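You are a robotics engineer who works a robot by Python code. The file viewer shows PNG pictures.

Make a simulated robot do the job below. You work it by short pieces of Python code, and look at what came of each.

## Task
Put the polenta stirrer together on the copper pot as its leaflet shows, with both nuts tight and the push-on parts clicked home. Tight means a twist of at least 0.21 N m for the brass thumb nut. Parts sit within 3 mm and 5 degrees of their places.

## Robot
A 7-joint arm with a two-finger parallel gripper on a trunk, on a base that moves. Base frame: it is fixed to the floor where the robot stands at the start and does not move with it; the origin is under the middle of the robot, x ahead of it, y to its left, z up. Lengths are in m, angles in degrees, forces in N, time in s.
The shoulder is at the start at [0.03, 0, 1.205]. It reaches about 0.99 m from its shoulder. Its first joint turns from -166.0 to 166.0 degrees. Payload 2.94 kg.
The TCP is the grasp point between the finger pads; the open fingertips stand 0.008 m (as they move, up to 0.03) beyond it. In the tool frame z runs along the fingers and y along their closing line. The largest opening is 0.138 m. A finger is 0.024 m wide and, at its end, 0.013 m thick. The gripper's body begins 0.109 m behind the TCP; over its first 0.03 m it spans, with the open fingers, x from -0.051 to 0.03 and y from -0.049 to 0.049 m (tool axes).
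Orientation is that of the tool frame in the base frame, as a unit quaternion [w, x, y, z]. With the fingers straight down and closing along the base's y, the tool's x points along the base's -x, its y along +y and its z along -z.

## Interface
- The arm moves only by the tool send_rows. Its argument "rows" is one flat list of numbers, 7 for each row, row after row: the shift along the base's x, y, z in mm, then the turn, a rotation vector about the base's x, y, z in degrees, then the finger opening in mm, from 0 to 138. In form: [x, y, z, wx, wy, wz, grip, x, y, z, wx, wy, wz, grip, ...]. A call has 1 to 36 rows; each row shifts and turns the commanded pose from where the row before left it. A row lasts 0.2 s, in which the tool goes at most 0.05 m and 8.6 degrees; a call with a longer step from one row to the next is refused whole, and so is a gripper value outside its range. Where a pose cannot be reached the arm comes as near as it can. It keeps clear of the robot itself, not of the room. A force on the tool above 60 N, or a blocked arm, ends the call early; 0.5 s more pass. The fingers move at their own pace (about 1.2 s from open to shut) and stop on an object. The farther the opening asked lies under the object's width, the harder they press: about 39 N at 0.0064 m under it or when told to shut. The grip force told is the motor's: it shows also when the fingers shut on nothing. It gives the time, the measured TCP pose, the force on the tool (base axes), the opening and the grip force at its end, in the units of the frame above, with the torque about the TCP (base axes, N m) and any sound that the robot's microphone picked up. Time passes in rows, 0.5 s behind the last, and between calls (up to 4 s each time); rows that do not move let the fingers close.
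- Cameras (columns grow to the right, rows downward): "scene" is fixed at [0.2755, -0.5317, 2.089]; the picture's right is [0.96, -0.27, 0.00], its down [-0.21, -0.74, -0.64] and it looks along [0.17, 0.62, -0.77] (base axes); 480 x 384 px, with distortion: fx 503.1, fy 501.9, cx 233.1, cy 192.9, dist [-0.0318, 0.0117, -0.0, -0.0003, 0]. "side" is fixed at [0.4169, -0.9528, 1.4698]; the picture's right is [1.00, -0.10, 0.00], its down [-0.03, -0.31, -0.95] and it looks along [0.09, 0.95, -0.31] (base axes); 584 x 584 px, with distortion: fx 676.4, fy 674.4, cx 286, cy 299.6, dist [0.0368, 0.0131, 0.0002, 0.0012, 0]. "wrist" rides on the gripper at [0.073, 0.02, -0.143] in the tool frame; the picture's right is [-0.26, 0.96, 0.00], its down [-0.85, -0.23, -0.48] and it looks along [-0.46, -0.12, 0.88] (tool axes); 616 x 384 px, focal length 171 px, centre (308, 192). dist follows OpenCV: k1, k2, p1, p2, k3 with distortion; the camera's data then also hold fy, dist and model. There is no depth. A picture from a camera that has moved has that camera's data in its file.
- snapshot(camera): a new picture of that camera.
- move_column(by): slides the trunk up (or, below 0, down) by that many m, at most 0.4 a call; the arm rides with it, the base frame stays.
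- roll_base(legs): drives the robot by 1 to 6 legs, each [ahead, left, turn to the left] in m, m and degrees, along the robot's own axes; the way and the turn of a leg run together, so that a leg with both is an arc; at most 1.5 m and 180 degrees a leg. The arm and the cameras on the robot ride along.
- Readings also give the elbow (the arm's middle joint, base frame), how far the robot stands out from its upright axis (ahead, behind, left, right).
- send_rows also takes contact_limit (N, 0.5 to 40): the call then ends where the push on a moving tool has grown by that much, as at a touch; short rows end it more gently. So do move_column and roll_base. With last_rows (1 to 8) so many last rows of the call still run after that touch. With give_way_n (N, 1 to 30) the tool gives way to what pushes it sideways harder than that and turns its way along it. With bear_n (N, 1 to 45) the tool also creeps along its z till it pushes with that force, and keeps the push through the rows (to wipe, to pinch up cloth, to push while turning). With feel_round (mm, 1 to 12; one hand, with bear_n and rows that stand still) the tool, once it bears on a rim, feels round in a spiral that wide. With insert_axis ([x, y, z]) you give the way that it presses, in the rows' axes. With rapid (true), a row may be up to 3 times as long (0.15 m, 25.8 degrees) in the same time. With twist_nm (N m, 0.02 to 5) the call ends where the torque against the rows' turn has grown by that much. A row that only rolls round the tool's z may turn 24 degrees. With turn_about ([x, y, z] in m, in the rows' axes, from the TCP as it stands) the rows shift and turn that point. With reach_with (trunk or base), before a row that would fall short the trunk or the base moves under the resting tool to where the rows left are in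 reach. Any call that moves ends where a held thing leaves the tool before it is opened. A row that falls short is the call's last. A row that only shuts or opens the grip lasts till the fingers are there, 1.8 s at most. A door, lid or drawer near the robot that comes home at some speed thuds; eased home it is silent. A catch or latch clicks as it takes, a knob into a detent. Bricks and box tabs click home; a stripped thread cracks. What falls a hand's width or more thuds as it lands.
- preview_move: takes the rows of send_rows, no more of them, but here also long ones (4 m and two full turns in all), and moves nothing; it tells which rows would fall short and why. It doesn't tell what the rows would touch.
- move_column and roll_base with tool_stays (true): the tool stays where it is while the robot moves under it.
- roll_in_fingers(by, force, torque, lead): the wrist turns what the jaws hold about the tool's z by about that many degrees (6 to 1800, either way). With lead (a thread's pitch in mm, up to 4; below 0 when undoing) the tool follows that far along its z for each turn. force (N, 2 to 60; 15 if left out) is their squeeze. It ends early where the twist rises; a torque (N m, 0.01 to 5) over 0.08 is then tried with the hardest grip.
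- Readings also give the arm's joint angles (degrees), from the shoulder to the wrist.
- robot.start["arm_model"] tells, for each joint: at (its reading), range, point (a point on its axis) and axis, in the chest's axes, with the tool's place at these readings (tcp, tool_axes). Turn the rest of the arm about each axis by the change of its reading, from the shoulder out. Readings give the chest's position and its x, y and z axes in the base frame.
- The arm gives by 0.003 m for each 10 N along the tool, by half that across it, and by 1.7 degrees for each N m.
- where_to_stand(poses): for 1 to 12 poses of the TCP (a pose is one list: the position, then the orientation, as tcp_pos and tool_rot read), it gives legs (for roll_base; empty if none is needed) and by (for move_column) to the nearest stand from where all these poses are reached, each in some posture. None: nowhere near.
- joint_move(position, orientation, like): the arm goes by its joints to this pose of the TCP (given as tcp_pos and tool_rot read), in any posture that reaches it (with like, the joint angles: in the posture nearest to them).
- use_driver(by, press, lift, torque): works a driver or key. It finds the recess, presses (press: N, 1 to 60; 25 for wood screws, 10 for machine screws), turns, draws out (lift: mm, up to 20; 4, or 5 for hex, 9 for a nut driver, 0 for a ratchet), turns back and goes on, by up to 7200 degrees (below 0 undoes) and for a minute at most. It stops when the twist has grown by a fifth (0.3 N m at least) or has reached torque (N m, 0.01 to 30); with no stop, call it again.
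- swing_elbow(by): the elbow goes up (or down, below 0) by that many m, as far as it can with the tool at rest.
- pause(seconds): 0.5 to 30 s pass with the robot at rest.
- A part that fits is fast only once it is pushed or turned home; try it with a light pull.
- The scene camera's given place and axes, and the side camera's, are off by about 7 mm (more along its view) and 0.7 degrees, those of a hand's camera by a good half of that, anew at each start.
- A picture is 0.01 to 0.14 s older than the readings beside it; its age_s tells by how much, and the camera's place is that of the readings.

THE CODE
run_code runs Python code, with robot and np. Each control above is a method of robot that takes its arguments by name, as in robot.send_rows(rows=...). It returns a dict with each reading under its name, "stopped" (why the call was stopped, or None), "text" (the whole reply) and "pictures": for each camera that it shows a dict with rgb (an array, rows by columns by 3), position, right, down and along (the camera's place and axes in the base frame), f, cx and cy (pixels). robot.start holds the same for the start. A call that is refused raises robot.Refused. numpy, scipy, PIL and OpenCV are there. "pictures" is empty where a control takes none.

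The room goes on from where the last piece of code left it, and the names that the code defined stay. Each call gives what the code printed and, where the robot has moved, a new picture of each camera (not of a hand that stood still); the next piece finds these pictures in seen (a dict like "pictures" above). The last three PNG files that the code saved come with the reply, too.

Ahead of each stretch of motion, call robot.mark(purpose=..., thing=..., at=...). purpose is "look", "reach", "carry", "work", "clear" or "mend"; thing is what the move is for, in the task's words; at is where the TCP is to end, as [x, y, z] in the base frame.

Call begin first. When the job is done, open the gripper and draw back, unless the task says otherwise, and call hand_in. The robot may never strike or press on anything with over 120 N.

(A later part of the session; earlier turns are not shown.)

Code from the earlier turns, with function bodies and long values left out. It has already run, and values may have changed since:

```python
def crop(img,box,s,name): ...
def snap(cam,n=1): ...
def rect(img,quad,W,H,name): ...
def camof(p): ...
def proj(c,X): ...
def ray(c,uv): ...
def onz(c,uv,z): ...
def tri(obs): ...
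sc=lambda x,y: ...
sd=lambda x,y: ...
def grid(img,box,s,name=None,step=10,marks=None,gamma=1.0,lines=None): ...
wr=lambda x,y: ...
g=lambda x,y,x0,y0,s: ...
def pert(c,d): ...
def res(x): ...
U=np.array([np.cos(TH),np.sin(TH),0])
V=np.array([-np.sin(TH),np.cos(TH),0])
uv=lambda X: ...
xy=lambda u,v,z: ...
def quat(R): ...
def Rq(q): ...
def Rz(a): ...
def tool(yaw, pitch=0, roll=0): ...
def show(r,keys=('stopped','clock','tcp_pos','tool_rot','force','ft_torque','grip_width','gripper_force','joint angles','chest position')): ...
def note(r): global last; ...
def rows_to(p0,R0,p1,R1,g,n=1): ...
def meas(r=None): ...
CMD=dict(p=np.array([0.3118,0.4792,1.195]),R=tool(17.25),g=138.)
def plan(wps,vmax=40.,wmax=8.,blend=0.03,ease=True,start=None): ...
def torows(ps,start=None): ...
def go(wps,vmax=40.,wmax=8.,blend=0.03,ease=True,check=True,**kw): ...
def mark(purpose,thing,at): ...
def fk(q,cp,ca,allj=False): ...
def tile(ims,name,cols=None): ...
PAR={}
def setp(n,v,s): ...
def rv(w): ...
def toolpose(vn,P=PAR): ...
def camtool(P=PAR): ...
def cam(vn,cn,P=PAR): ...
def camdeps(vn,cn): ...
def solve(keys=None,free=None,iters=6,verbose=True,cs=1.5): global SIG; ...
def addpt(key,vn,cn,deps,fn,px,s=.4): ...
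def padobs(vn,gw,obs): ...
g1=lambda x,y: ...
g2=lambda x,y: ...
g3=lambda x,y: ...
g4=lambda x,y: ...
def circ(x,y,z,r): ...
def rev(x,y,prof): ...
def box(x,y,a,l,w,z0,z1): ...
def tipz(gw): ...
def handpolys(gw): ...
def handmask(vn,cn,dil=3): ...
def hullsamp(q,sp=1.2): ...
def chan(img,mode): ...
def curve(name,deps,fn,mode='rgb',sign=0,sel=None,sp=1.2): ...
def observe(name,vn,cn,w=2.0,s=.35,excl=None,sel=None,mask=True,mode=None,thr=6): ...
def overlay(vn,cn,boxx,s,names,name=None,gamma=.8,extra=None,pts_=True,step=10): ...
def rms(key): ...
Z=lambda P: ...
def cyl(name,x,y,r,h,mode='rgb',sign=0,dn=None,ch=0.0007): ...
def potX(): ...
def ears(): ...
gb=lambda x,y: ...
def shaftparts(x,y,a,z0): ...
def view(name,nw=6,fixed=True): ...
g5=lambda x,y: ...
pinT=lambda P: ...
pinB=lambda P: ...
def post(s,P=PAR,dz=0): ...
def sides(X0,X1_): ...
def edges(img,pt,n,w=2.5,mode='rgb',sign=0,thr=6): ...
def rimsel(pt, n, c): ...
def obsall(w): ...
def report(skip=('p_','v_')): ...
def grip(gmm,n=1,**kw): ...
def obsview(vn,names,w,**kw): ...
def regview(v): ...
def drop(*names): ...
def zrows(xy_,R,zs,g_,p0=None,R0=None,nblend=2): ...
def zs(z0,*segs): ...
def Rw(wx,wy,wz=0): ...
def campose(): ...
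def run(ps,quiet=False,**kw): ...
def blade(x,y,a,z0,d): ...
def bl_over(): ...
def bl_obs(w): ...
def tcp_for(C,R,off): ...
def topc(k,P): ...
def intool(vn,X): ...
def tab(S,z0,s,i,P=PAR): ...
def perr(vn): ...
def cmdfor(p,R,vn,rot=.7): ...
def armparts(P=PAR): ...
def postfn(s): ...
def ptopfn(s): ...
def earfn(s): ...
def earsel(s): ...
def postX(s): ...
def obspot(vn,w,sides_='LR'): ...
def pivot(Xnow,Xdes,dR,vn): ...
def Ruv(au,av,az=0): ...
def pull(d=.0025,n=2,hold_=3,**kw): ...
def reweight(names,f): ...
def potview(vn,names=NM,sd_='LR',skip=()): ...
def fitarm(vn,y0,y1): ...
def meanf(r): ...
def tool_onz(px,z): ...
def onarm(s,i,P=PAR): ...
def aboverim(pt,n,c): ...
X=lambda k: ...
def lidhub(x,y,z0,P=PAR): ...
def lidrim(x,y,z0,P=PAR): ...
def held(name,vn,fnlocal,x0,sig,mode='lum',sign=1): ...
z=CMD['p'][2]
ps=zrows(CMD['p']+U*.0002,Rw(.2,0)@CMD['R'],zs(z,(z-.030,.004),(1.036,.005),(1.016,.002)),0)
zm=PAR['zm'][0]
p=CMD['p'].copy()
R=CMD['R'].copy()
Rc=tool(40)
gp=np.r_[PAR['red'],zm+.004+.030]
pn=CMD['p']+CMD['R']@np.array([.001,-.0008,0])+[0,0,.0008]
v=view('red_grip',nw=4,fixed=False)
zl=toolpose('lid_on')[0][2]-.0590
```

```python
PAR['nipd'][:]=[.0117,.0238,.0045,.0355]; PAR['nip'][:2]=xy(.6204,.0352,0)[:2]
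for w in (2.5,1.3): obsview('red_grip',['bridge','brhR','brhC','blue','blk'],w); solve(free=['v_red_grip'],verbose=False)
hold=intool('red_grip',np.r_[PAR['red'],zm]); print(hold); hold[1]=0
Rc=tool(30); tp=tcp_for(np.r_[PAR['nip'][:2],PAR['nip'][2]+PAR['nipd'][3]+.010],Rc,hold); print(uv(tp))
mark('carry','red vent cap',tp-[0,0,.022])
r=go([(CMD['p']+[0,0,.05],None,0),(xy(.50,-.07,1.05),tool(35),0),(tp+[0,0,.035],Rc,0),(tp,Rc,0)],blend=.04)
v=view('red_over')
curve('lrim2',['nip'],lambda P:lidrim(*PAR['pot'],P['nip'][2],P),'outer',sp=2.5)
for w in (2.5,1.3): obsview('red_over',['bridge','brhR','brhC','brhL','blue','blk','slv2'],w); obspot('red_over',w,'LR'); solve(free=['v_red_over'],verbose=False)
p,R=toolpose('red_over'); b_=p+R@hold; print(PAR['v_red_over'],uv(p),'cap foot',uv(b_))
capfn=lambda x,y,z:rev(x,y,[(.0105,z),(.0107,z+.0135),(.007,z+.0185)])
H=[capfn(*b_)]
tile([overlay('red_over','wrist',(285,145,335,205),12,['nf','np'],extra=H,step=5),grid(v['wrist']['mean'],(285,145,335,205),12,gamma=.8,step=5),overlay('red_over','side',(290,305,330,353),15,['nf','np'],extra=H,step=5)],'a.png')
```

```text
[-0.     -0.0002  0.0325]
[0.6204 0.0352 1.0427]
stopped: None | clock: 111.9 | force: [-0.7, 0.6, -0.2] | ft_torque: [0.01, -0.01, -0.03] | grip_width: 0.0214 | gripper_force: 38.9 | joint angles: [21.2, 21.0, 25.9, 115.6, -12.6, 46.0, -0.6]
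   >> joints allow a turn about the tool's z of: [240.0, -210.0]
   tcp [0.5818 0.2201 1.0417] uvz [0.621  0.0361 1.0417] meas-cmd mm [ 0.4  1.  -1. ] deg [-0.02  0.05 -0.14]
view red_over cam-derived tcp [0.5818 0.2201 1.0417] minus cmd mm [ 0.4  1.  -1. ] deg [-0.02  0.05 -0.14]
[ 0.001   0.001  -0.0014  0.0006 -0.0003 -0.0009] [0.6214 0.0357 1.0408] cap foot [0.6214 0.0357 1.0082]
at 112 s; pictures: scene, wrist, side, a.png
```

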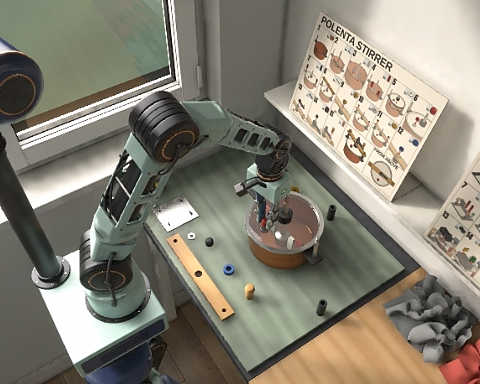

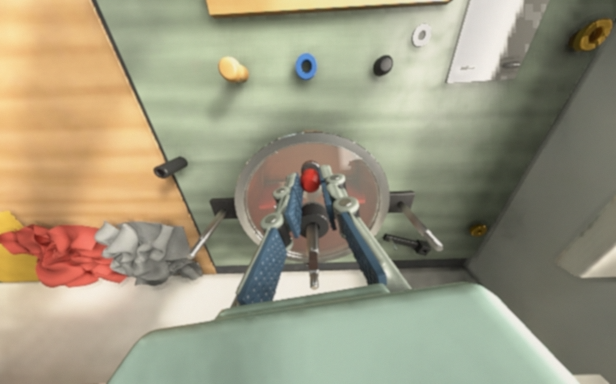

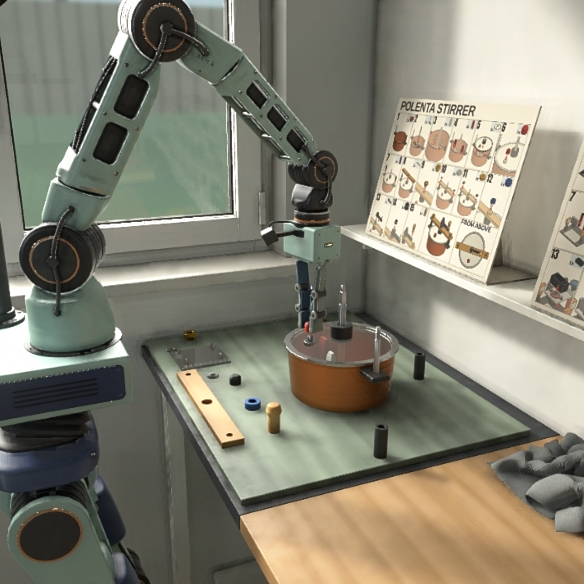

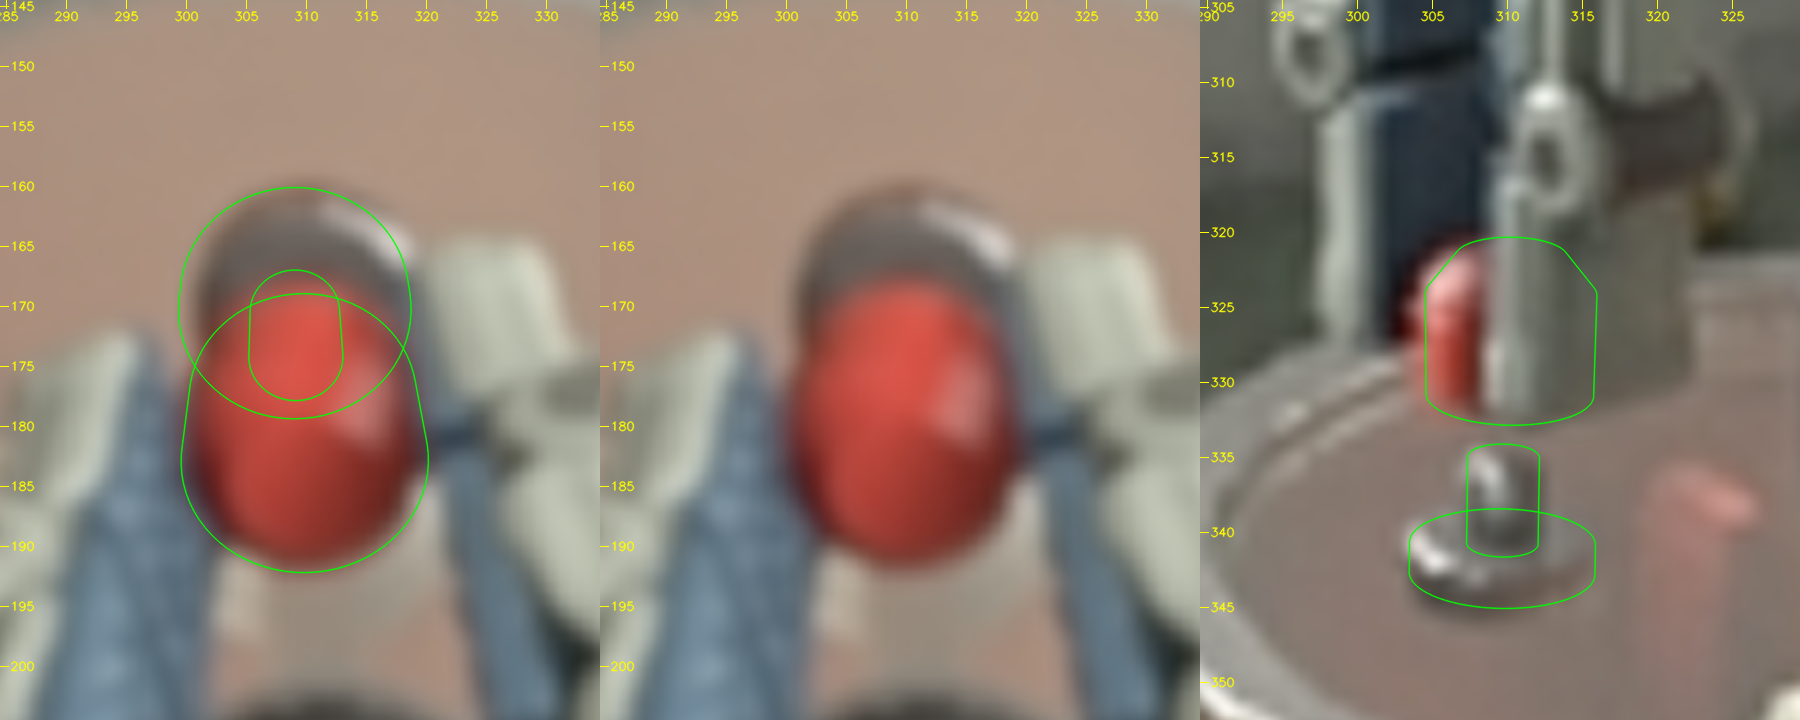

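```python
setp('capd',[.0107,.0135,.007,.0185],[.0005,.003,.002,.002])
capP=lambda x,y,z,P:rev(x,y,[(P['capd'][0],z),(P['capd'][0],z+P['capd'][1]),((P['capd'][0]*.75+P['capd'][2]*.25),z+P['capd'][1]*.35+P['capd'][3]*.65),(P['capd'][2],z+P['capd'][3])])
curve('red',['red','capd','zm'],lambda P:capP(*P['red'],Z(P),P),'rgb',sp=1.)
for w in (1.5,1.2):
    for vn in('way1','way2','red_at','stand'): observe('red',vn,'wrist',w)
    for cn in('side','scene'): observe('red','start',cn,w)
    solve(free=['red','capd'],verbose=False)
print(PAR['capd'],uv(np.r_[PAR['red'],0]))
setp('caph',b_,[.002,.002,.0005]); curve('caph_c',['caph'],lambda P:capP(*P['caph'],P),'rgb',sp=1.)
setp('nip',PAR['nip'],[.002,.002,.0005])
for w in (2,1.3):
    observe('caph_c','red_over','wrist',w,mask=False,sel=lambda pt,n,c:np.abs(n[:,0])<.85); 
    observe('nf','red_over','wrist',w,mask=False,sel=lambda pt,n,c:(pt[:,1]<171)&(pt[:,0]<311),thr=3)
    solve(free=['caph','nip'],verbose=False)
print('wrist: cap',uv(PAR['caph']),'nip',uv(PAR['nip']))
cD=cam('red_over','side'); print('pad corner predicted',proj(cD,p+R@np.array([.012,.0107+.0005,.0298])),'other finger outer',proj(cD,p+R@np.array([[.012,-.0107-.0135,.0298],[-.012,-.0107-.0135,.0298],[.012,-.0107,.0298]])))
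tile([overlay('red_over','wrist',(285,145,335,205),12,['nf','np','caph_c'],step=5),overlay('red_over','side',(290,305,330,353),15,['nf','np','caph_c'],step=5),grid(v['side']['mean'],(290,305,330,353),15,gamma=.8,step=5)],'a.png')
tile([overlay('start','side',(228,450,258,480),18,['red'],step=5),overlay('red_over','scene',(250,208,280,238),18,['nf','np','caph_c'],step=5),grid(v['scene']['mean'],(250,208,280,238),18,gamma=.8,step=5)],'b.png')
```

```text
[0.0105 0.0145 0.0058 0.0166] [ 0.416  -0.1537  0.    ]
wrist: cap [0.621  0.0359 1.0083] nip [0.6199 0.0368 0.9646]
pad corner predicted [[301.4751 329.0152]] other finger outer [[305.491  328.6527]
 [302.3545 310.8913]
 [303.1443 327.6163]]
at 112 s; pictures: a.png, b.png
```

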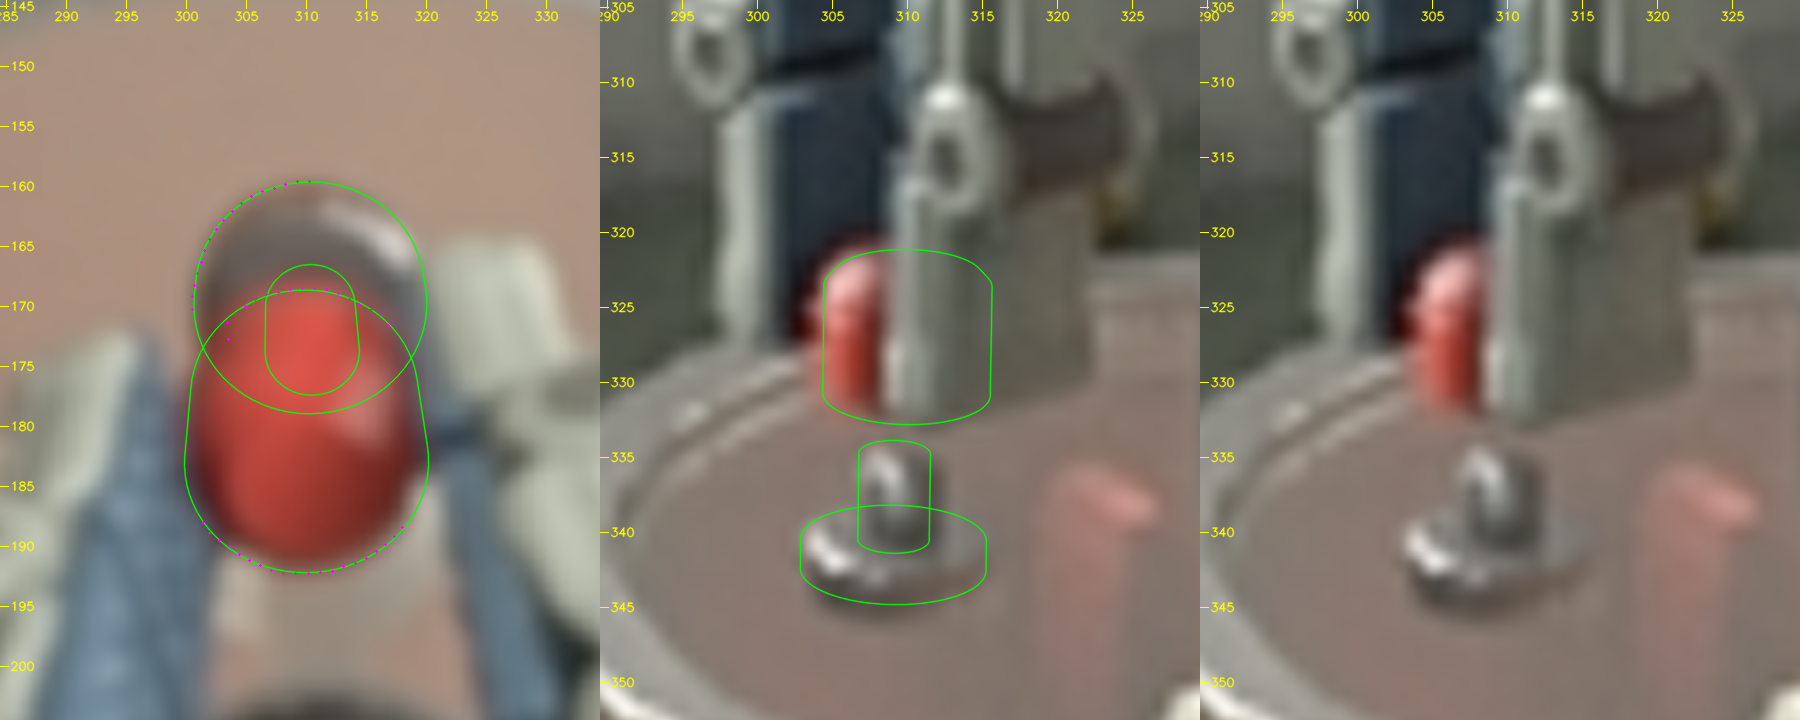

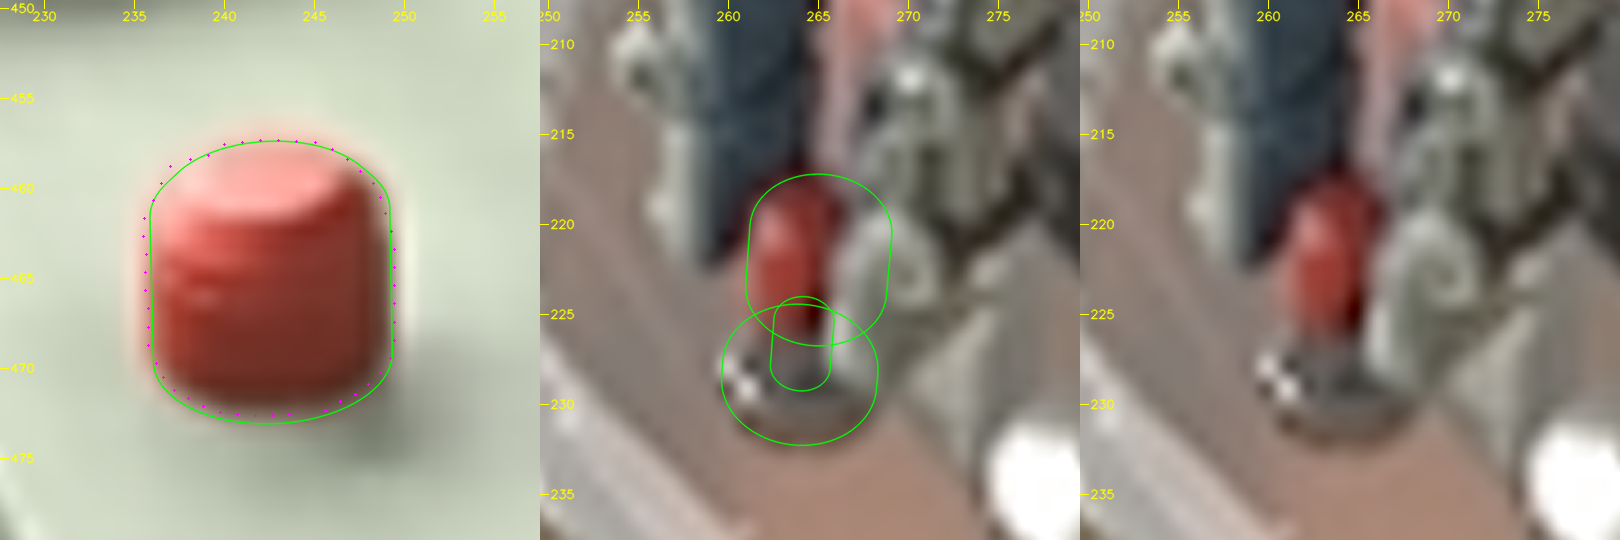

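```python
pn=CMD['p']-U*.0005+V*.0007; z=pn[2]
mark('work','red vent cap',pn-[0,0,.020])
ps=zrows(pn,CMD['R'].copy(),zs(z,(z-.005,.0025),(z-.026,.0016)),0)
r=run(ps,contact_limit=8)
```

```text
stopped: stopped in row 16: the force on the tool changed by as much as was asked; the commanded pose now lies on the row's line, as far along as the tool got | clock: 115.5 | force: [0.8, -0.7, -2.2] | ft_torque: [0.12, 0.0, 0.04] | grip_width: 0.0214 | gripper_force: 38.6 | joint angles: [20.4, 23.1, 25.0, 116.6, -13.8, 43.0, 0.3]
   >> joints allow a turn about the tool's z of: [240.0, -210.0] / heard: snap / stopped in row 16: the force on the tool changed by as much as was asked; the commanded pose now lies on the row's line, as far along as the tool got
   tcp [0.5825 0.2189 1.0213] uvz [0.6213 0.0347 1.0213] meas-cmd mm [ 1.7 -0.7  0. ] deg [ 0.19  0.04 -0.11]
at 116 s; pictures: scene, wrist, side
```

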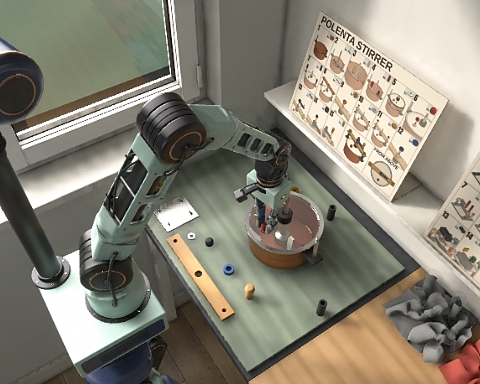

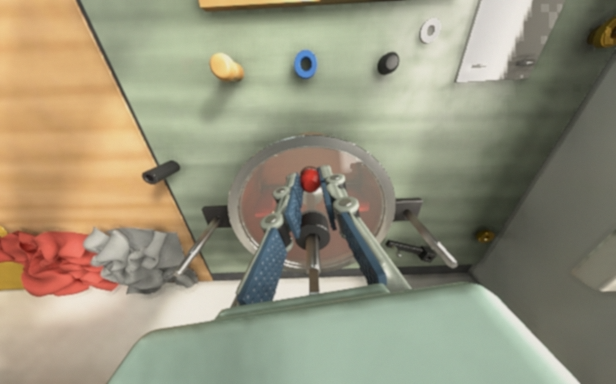

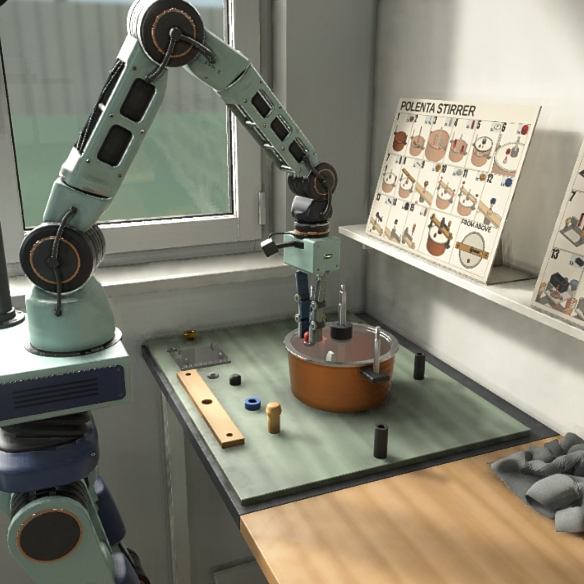

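```python
r=pull(.002); print(meanf(r)); assert meanf(r)[2]<-1.2
p=CMD['p'].copy(); R=CMD['R'].copy()
Rs=tool(17.4); gp=np.r_[PAR['slv2'],zm+PAR['slvd'][1]-.024+.030]; print(uv(gp),PAR['slvd'])
mark('clear','red vent cap',p+[0,0,.04])
r=run([(p-[0,0,.0015],R,36.)])
mark('reach','black spacer sleeve',gp)
r=go([(p+[0,0,.045],R,36),(xy(.628,-.12,1.055),tool(21),38),(gp+[0,0,.075],Rs,38),(gp,Rs,38)],blend=.035)
v=view('s2_at')
for w in (2.5,1.3):
    obsview('s2_at',['slv2'],w); obspot('s2_at',w,'R'); solve(free=['v_s2_at'],verbose=False)
print(PAR['v_s2_at'],uv(toolpose('s2_at')[0]),'in tool',intool('s2_at',np.r_[PAR['slv2'],zm]))
tile([overlay('s2_at','wrist',(270,130,350,210),9,['slv2']),grid(v['side']['mean'],(280,275,410,385),6,gamma=.8)],'a.png')
```

```text
stopped: None | clock: 116.6 | force: [0.0, 0.7, -3.3] | ft_torque: [0.03, 0.07, 0.02] | grip_width: 0.0214 | gripper_force: 38.7 | joint angles: [20.3, 23.1, 25.0, 116.4, -13.8, 43.4, 0.4]
   >> mean force: [0.58, 0.01, -3.0] / joints allow a turn about the tool's z of: [240.0, -210.0]
   tcp [0.581  0.2192 1.0226] uvz [0.62   0.0354 1.0226] meas-cmd mm [ 0.2 -0.4 -0.7] deg [-0.04  0.22 -0.12]
[ 0.58  0.01 -3.  ]
[ 0.6364 -0.204   0.932 ] [0.0105 0.0541]
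stopped: None | clock: 117.3 | force: [-0.2, 0.2, 0.5] | ft_torque: [-0.02, 0.01, 0.0] | grip_width: 0.0361 | gripper_force: 0.0 | joint angles: [20.3, 23.1, 25.0, 116.3, -13.8, 43.5, 0.3]
   >> joints allow a turn about the tool's z of: [240.0, -210.0]
   tcp [0.5811 0.2192 1.0226] uvz [0.6201 0.0354 1.0226] meas-cmd mm [ 0.3 -0.4  0.8] deg [-0.04  0.23 -0.11]
stopped: None | clock: 120.0 | force: [-0.7, 1.2, 0.0] | ft_torque: [-0.02, 0.02, 0.01] | grip_width: 0.0377 | gripper_force: 0.1 | joint angles: [38.5, 40.9, 14.0, 102.7, -14.7, 38.2, -16.3]
   >> joints allow a turn about the tool's z of: [250.0, -190.0]
   tcp [ 0.6691 -0.0019  0.9298] uvz [ 0.6379 -0.2019  0.9298] meas-cmd mm [ 0.8  2.5 -2.1] deg [ 0.08  0.05 -0.1 ]
view s2_at cam-derived tcp [ 0.6691 -0.0019  0.9298] minus cmd mm [ 0.8  2.5 -2.1] deg [ 0.08  0.05 -0.1 ]
[-0.0023 -0.0004  0.0013 -0.0008 -0.0014 -0.0006] [ 0.6367 -0.2033  0.9292] in tool [ 0.0003 -0.0007  0.0574]
at 120 s; pictures: scene, wrist, side, a.png
```

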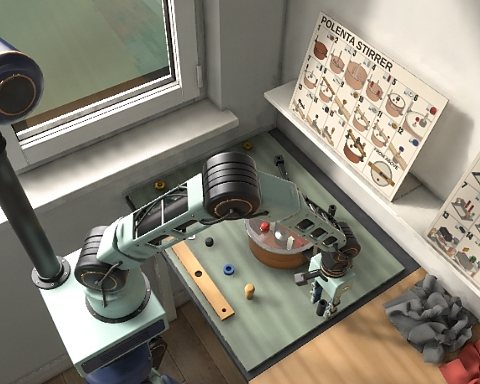

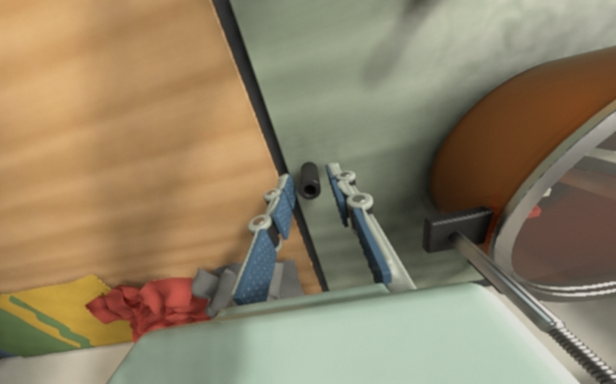

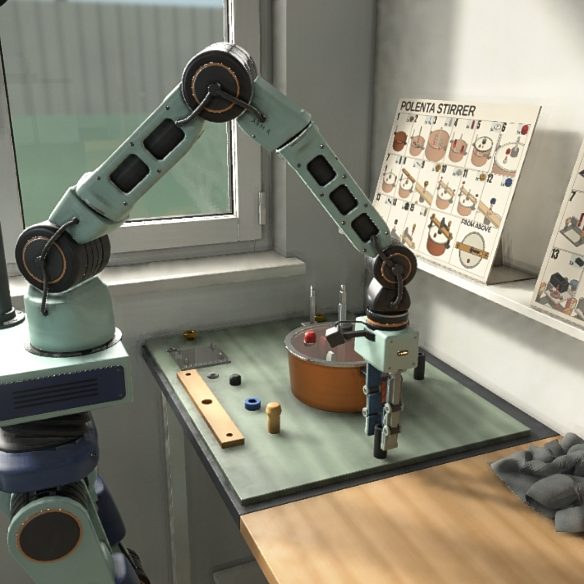

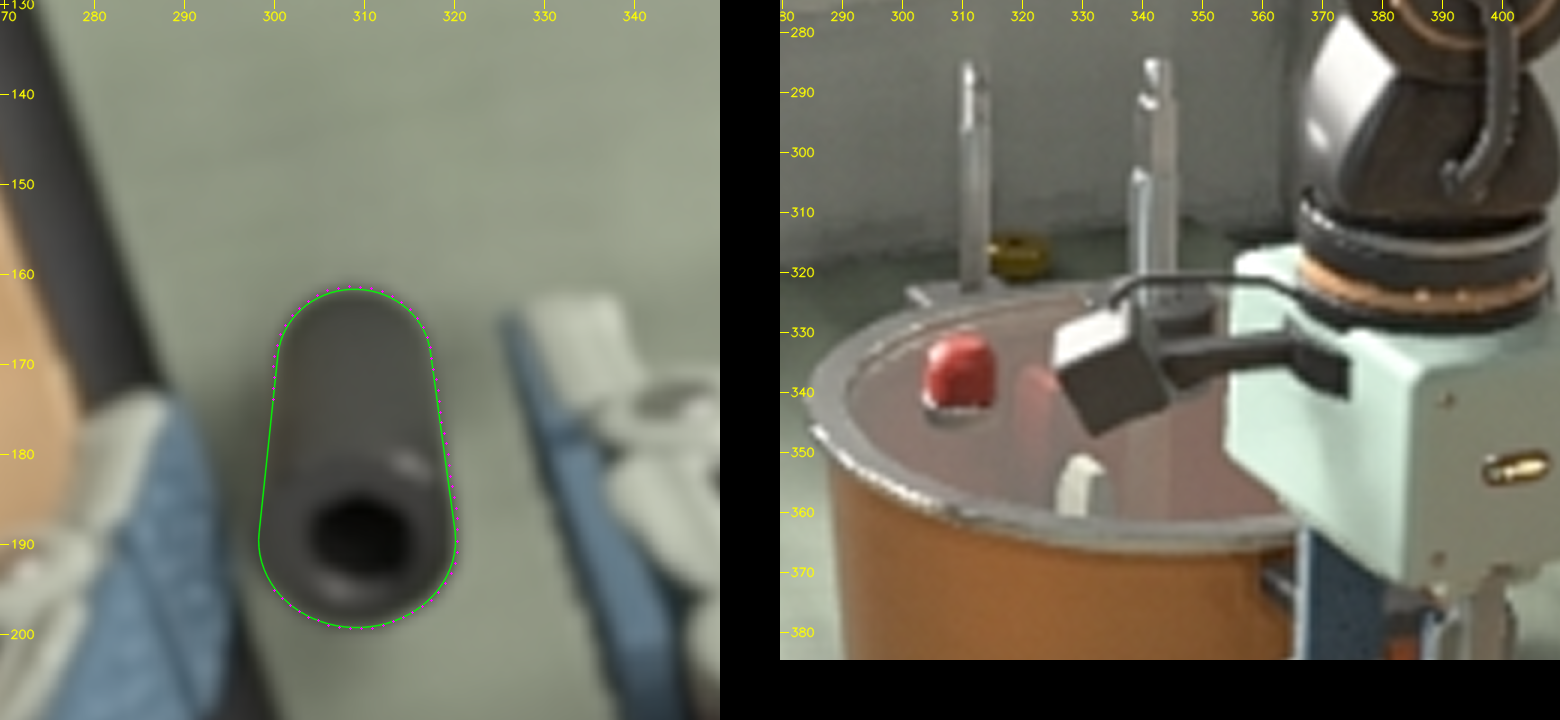

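```python
pn=CMD['p']+CMD['R']@np.array([.0003,-.0006,0])
r=run([(pn,CMD['R'].copy(),28.),(pn,CMD['R'].copy(),0.)]); assert .018<r['grip_width']<.023
hold=intool('s2_at',np.r_[PAR['slv2'],zm]); hold[:2]=0
tp=tcp_for(post(-1,dz=.008),Rs,hold)-V*.0008; print(uv(tp),uv(post(-1)),uv(post(1)))
mark('carry','black spacer sleeve',tp-[0,0,.097])
r=go([(pn+[0,0,.06],None,0),(xy(.652,-.17,1.125),Rs,0),(tp+[0,0,.022],Rs,0),(tp,Rs,0)],blend=.04)
v=view('s2_over')
def slvfn(x,y,z): r_,h=PAR['slvd']; return rev(x,y,[(r_-.0007,z),(r_,z+.0007),(r_,z+h-.0007),(r_-.0007,z+h)])
def fitheld(name,vn,fn,x0,cams,mode='lum',sign=1,sig=(.003,.003,.0007),sels={},thr=6):
    setp(name,x0,sig); curve(name+'_c',[name],lambda P:fn(*P[name]),mode,sign,sp=1.); drop(name+'_c')
    for w in (2.5,1.3):
        for cn in cams: observe(name+'_c',vn,cn,w,mask=cn not in sels,sel=sels.get(cn),thr=thr)
        solve(free=[name],verbose=False)
    print(name,cams,uv(PAR[name][:3]),np.round(SIG[name]*1e3,2)); return PAR[name].copy()
for w in (2.5,1.3): obsview('s2_over',['bridge','brhR','blue','blk','slv1'],w); obspot('s2_over',w,'LR'); solve(free=['v_s2_over'],verbose=False)
p,R=toolpose('s2_over'); b_=p+R@hold; print(PAR['v_s2_over'],uv(p),'foot',uv(b_))
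fitheld('sh_','s2_over',slvfn,b_,['wrist'],sels={'wrist':lambda pt,n,c:(pt[:,1]<170)|(n[:,1]>.7)})
tile([overlay('s2_over','wrist',(280,125,340,205),10,['sh__c','earR','postR','ptopR'],step=5),grid(v['wrist']['mean'],(280,125,340,205),10,gamma=.8,step=5),overlay('s2_over','side',(360,290,400,345),15,['sh__c','postR','ptopR'],step=5)],'a.png')
```

```text
stopped: None | clock: 121.1 | force: [-0.5, -0.2, 1.0] | ft_torque: [0.0, 0.0, 0.03] | grip_width: 0.022 | gripper_force: 38.3 | joint angles: [38.5, 40.9, 13.9, 102.8, -14.7, 38.1, -16.4]
   >> joints allow a turn about the tool's z of: [250.0, -190.0]
   tcp [ 0.669  -0.0023  0.9298] uvz [ 0.6377 -0.2023  0.9298] meas-cmd mm [ 0.8  2.8 -2.2] deg [ 0.07  0.02 -0.11]
[ 0.6868 -0.0975  1.1183] [ 0.6868 -0.0967  1.0529] [0.6878 0.1675 1.0529]
stopped: None | clock: 123.5 | force: [0.4, 0.8, 0.0] | ft_torque: [0.01, 0.02, 0.0] | grip_width: 0.022 | gripper_force: 38.9 | joint angles: [28.8, 25.4, 19.2, 93.1, -9.1, 63.1, -7.3]
   >> joints allow a turn about the tool's z of: [230.0, -200.0]
   tcp [0.6846 0.1132 1.1183] uvz [ 0.6871 -0.0967  1.1183] meas-cmd mm [ 0.   0.8 -0. ] deg [ 0.04  0.03 -0.18]
view s2_over cam-derived tcp [0.6846 0.1132 1.1183] minus cmd mm [ 0.   0.8 -0. ] deg [ 0.04  0.03 -0.18]
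[ 0.0002 -0.0001  0.0001  0.0008  0.0009 -0.0007] [ 0.6881 -0.096   1.1176] foot [ 0.6881 -0.0959  1.0602]
sh_ ['wrist'] [ 0.6877 -0.096   1.0605] [0.28 0.15 0.51]
at 123 s; pictures: scene, wrist, side, a.png
```

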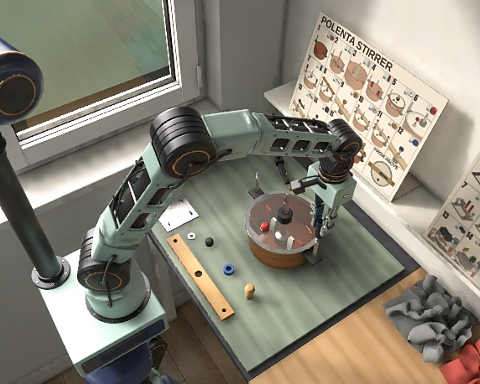

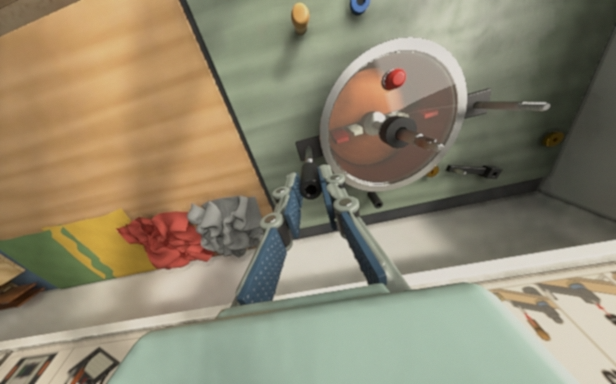

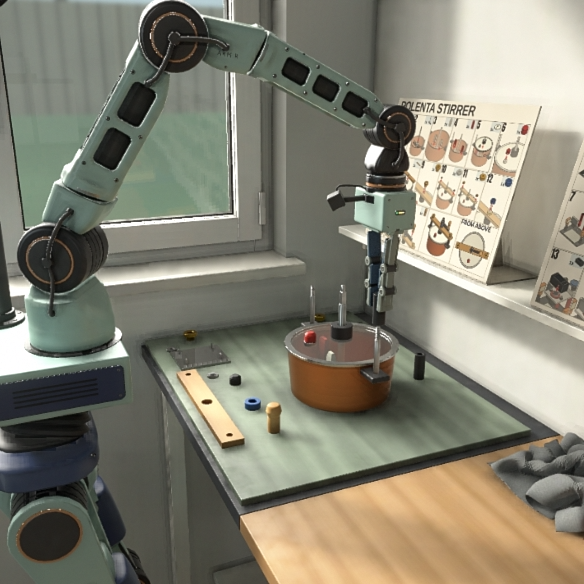

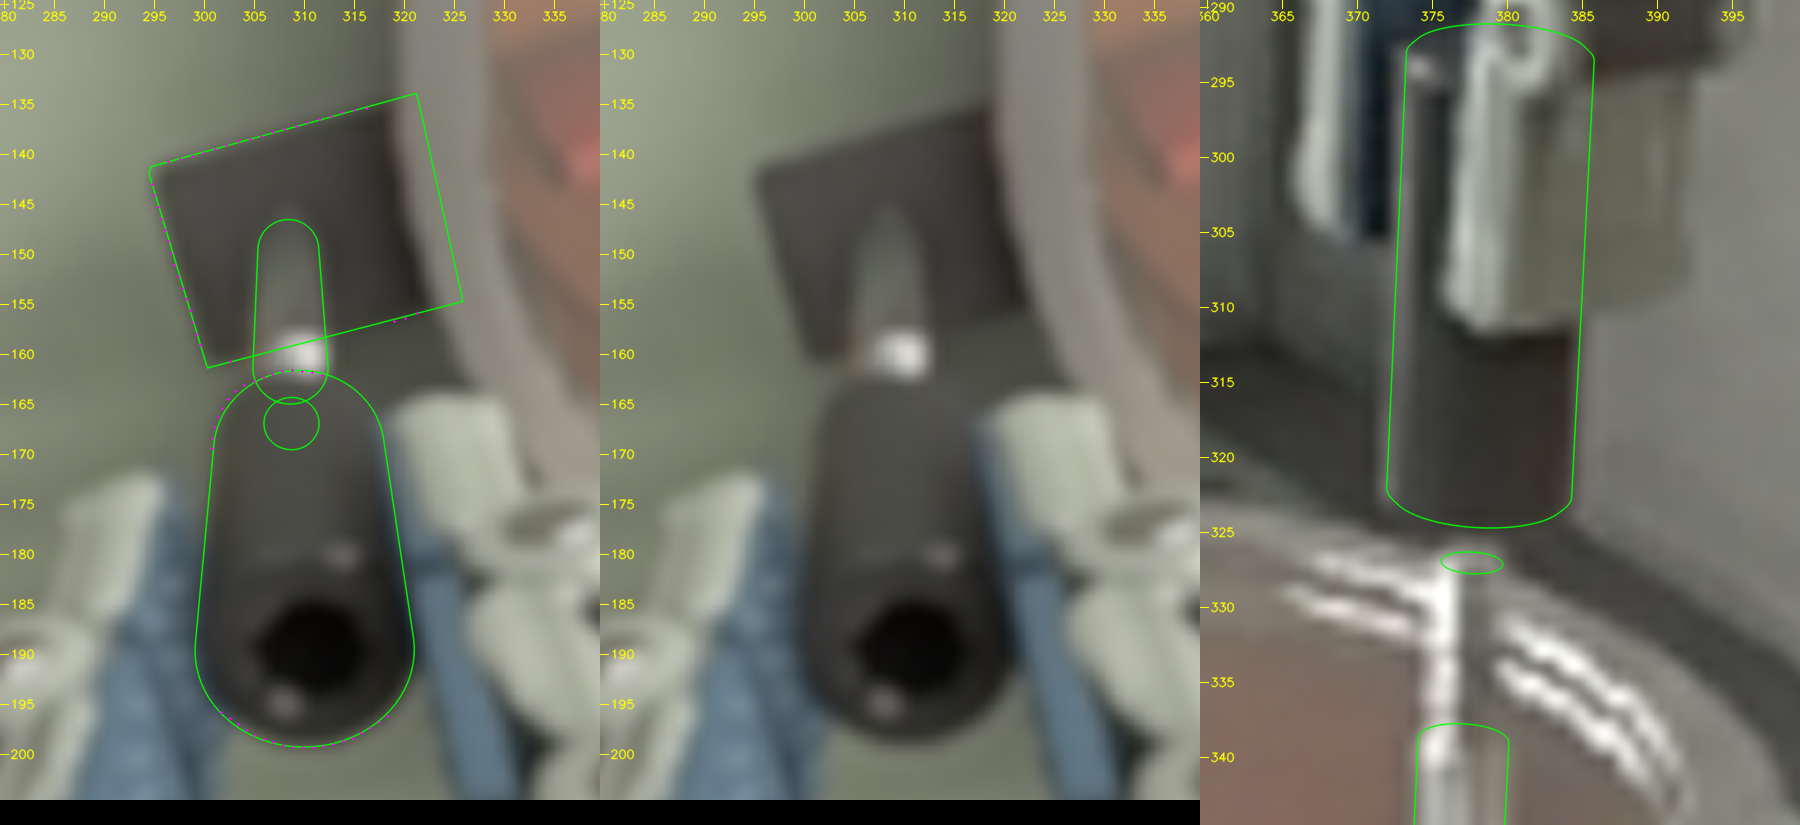

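```python
pn=CMD['p']-U*.0008-V*.0007; z=pn[2]
ps=zrows(pn,CMD['R'].copy(),zs(z,(z-.036,.004),(z-.088,.005),(z-.102,.002)),0); print(len(ps))
r=run(ps,contact_limit=5)
```

```text
27
stopped: stopped in row 21: the force on the tool changed by as much as was asked; the commanded pose now lies on the row's line, as far along as the tool got | clock: 128.1 | force: [-0.3, 2.6, 0.1] | ft_torque: [0.14, 0.02, -0.02] | grip_width: 0.022 | gripper_force: 39.2 | joint angles: [29.1, 31.4, 19.2, 98.7, -12.2, 51.9, -5.1]
   >> joints allow a turn about the tool's z of: [230.0, -200.0] / stopped in row 21: the force on the tool changed by as much as was asked; the commanded pose now lies on the row's line, as far along as the tool got
   tcp [0.6854 0.1117 1.0355] uvz [ 0.6875 -0.0983  1.0355] meas-cmd mm [1.4 0.3 0. ] deg [ 0.37 -0.04 -0.1 ]
at 128 s; pictures: scene, wrist, side
```

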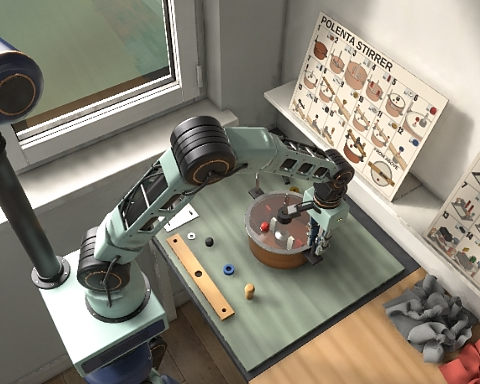

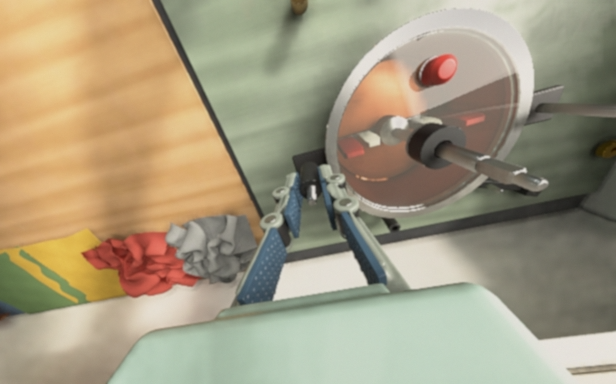

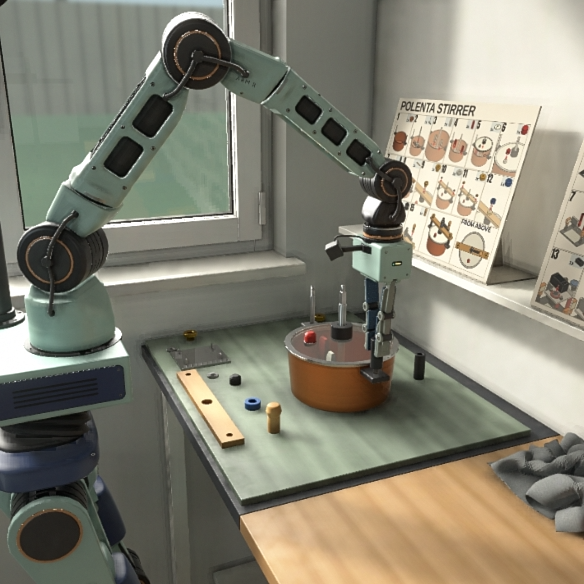

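```python
import inspect
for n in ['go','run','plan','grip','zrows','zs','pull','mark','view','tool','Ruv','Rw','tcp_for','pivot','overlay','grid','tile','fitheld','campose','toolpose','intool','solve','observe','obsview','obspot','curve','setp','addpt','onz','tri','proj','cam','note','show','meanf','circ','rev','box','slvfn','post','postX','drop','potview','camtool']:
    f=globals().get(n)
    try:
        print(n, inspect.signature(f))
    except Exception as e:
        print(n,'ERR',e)
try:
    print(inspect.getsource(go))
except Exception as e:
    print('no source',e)
print(CMD)
print({k:np.round(v,4) for k,v in PAR.items() if not k.startswith('v_') and len(np.atleast_1d(v))<=4})
```

```text
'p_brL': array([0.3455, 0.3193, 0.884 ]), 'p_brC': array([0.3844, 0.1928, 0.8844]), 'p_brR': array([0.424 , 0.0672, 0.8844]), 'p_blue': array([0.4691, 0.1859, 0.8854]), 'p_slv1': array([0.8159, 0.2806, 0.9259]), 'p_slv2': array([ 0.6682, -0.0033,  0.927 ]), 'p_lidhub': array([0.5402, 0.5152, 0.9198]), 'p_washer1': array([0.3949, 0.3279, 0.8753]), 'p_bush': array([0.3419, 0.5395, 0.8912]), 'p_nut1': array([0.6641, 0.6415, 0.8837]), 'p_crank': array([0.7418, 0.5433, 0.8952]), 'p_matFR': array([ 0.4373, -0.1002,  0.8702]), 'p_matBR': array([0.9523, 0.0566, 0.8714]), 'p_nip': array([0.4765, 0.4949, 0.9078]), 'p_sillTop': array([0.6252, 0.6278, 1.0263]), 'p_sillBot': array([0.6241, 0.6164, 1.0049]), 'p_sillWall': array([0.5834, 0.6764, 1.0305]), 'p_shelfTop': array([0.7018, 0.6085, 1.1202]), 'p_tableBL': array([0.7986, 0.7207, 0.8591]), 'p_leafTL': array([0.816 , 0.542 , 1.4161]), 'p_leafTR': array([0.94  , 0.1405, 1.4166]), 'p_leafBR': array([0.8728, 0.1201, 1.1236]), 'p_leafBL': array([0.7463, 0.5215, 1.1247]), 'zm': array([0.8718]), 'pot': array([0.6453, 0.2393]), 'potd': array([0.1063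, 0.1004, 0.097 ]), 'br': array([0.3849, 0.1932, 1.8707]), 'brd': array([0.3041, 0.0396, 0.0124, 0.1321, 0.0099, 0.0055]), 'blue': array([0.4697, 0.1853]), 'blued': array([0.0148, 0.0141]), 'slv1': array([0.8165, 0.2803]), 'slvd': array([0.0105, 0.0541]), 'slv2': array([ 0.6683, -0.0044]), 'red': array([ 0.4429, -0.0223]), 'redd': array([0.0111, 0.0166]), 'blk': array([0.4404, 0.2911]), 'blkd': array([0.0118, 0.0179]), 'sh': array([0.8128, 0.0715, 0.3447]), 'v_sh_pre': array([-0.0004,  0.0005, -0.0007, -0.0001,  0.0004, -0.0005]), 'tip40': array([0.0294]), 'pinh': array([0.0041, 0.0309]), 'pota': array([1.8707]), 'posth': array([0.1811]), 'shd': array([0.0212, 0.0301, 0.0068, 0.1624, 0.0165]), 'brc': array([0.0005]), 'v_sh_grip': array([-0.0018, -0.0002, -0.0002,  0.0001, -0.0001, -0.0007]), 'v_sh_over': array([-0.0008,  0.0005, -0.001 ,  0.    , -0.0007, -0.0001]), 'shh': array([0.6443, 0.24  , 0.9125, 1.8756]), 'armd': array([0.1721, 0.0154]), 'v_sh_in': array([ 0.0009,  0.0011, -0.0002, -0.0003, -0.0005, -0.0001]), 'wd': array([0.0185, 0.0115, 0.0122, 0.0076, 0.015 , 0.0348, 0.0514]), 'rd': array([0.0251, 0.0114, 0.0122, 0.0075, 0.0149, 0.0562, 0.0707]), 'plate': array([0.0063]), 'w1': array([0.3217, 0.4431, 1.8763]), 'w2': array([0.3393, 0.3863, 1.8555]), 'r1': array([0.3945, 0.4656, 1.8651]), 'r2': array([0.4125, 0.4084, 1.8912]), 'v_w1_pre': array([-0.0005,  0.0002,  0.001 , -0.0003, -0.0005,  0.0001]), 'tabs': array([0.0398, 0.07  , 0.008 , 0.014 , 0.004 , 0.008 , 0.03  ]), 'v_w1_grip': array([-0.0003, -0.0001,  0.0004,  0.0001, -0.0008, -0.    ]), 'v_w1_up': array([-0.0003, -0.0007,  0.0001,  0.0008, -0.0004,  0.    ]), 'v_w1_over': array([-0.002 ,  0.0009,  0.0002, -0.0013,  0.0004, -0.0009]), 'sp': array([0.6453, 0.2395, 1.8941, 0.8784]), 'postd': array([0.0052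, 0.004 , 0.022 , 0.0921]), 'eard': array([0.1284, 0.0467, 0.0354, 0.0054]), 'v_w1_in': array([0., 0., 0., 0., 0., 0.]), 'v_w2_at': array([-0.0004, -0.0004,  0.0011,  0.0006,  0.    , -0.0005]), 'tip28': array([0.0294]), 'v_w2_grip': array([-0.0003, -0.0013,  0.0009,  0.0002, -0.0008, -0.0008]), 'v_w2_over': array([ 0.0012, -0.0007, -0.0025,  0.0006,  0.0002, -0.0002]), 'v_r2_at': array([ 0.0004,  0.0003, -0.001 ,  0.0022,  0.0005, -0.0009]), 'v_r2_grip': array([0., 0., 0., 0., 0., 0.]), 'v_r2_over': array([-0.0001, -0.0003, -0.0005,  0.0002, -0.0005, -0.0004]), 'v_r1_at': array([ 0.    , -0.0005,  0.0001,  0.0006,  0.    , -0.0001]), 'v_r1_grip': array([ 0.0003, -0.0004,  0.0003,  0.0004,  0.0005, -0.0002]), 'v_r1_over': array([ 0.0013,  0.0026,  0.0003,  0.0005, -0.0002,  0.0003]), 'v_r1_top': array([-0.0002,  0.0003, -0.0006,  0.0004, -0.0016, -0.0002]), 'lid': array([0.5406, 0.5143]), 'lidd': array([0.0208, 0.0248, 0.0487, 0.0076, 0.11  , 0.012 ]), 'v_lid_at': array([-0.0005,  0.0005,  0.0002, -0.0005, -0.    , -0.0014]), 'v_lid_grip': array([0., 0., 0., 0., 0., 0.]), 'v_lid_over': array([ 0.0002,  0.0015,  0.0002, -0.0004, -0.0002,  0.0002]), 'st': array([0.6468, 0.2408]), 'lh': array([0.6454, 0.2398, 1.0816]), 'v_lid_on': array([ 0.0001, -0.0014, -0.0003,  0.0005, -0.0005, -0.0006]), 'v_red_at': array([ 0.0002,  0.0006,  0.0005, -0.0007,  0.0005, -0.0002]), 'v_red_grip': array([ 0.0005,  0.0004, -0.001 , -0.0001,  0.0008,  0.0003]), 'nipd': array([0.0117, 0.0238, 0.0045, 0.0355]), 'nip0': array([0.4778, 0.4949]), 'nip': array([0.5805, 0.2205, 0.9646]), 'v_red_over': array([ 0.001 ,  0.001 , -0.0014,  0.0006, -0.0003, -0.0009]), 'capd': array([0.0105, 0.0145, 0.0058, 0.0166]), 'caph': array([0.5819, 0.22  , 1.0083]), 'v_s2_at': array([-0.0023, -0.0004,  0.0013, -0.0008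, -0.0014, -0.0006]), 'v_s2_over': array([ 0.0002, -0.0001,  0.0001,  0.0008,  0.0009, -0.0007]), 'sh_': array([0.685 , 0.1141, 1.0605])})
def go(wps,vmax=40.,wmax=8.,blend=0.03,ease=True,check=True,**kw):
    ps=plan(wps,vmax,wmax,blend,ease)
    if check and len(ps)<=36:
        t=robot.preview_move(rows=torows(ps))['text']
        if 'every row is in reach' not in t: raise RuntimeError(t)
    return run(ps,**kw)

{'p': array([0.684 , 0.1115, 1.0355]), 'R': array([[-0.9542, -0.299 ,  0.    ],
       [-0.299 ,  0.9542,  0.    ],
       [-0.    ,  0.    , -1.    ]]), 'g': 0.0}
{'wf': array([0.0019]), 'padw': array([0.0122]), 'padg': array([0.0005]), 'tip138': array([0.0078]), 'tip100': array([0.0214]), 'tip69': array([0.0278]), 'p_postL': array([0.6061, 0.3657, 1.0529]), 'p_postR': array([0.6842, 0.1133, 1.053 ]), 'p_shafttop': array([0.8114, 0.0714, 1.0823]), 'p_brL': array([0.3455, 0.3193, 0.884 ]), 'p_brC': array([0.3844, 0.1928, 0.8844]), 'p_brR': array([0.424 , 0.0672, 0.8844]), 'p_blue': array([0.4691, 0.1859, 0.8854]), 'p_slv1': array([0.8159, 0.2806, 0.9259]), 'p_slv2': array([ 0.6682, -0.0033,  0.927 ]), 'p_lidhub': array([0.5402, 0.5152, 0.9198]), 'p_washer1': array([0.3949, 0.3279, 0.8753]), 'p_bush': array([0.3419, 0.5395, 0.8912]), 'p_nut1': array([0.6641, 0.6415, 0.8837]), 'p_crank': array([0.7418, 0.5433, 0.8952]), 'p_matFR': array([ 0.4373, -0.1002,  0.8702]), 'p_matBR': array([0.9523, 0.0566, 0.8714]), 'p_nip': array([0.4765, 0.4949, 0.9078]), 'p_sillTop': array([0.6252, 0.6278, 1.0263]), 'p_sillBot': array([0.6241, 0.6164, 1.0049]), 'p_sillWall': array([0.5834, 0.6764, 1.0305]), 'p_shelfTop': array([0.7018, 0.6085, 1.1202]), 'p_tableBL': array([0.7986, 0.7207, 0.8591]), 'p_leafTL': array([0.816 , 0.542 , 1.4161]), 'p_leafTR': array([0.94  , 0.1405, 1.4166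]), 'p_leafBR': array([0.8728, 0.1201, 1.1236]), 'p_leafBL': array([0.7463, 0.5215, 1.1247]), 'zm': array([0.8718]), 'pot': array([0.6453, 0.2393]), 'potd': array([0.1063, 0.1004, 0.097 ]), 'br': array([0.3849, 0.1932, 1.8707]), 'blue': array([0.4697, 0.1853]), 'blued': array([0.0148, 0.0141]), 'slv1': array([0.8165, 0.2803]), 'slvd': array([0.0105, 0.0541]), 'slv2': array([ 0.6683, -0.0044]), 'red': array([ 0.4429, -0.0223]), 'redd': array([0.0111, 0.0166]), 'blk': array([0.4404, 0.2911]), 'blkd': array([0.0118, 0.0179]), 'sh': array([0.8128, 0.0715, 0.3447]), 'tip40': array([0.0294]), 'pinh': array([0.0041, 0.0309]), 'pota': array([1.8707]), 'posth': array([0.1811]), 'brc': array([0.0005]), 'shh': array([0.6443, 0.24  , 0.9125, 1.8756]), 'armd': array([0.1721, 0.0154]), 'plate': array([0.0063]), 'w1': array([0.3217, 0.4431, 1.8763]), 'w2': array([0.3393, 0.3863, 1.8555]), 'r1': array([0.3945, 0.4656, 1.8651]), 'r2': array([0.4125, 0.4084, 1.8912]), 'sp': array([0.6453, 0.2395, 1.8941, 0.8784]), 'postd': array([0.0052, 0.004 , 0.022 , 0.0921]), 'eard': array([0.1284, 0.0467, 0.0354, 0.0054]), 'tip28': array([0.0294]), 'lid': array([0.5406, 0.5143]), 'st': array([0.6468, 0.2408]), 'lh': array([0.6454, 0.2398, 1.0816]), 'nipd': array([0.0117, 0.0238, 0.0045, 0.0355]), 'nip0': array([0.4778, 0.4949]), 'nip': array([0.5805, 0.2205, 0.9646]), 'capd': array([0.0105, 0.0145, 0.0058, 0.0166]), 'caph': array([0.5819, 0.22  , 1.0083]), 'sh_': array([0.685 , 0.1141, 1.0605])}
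at 128 s; pictures: none, as the robot has not moved
```

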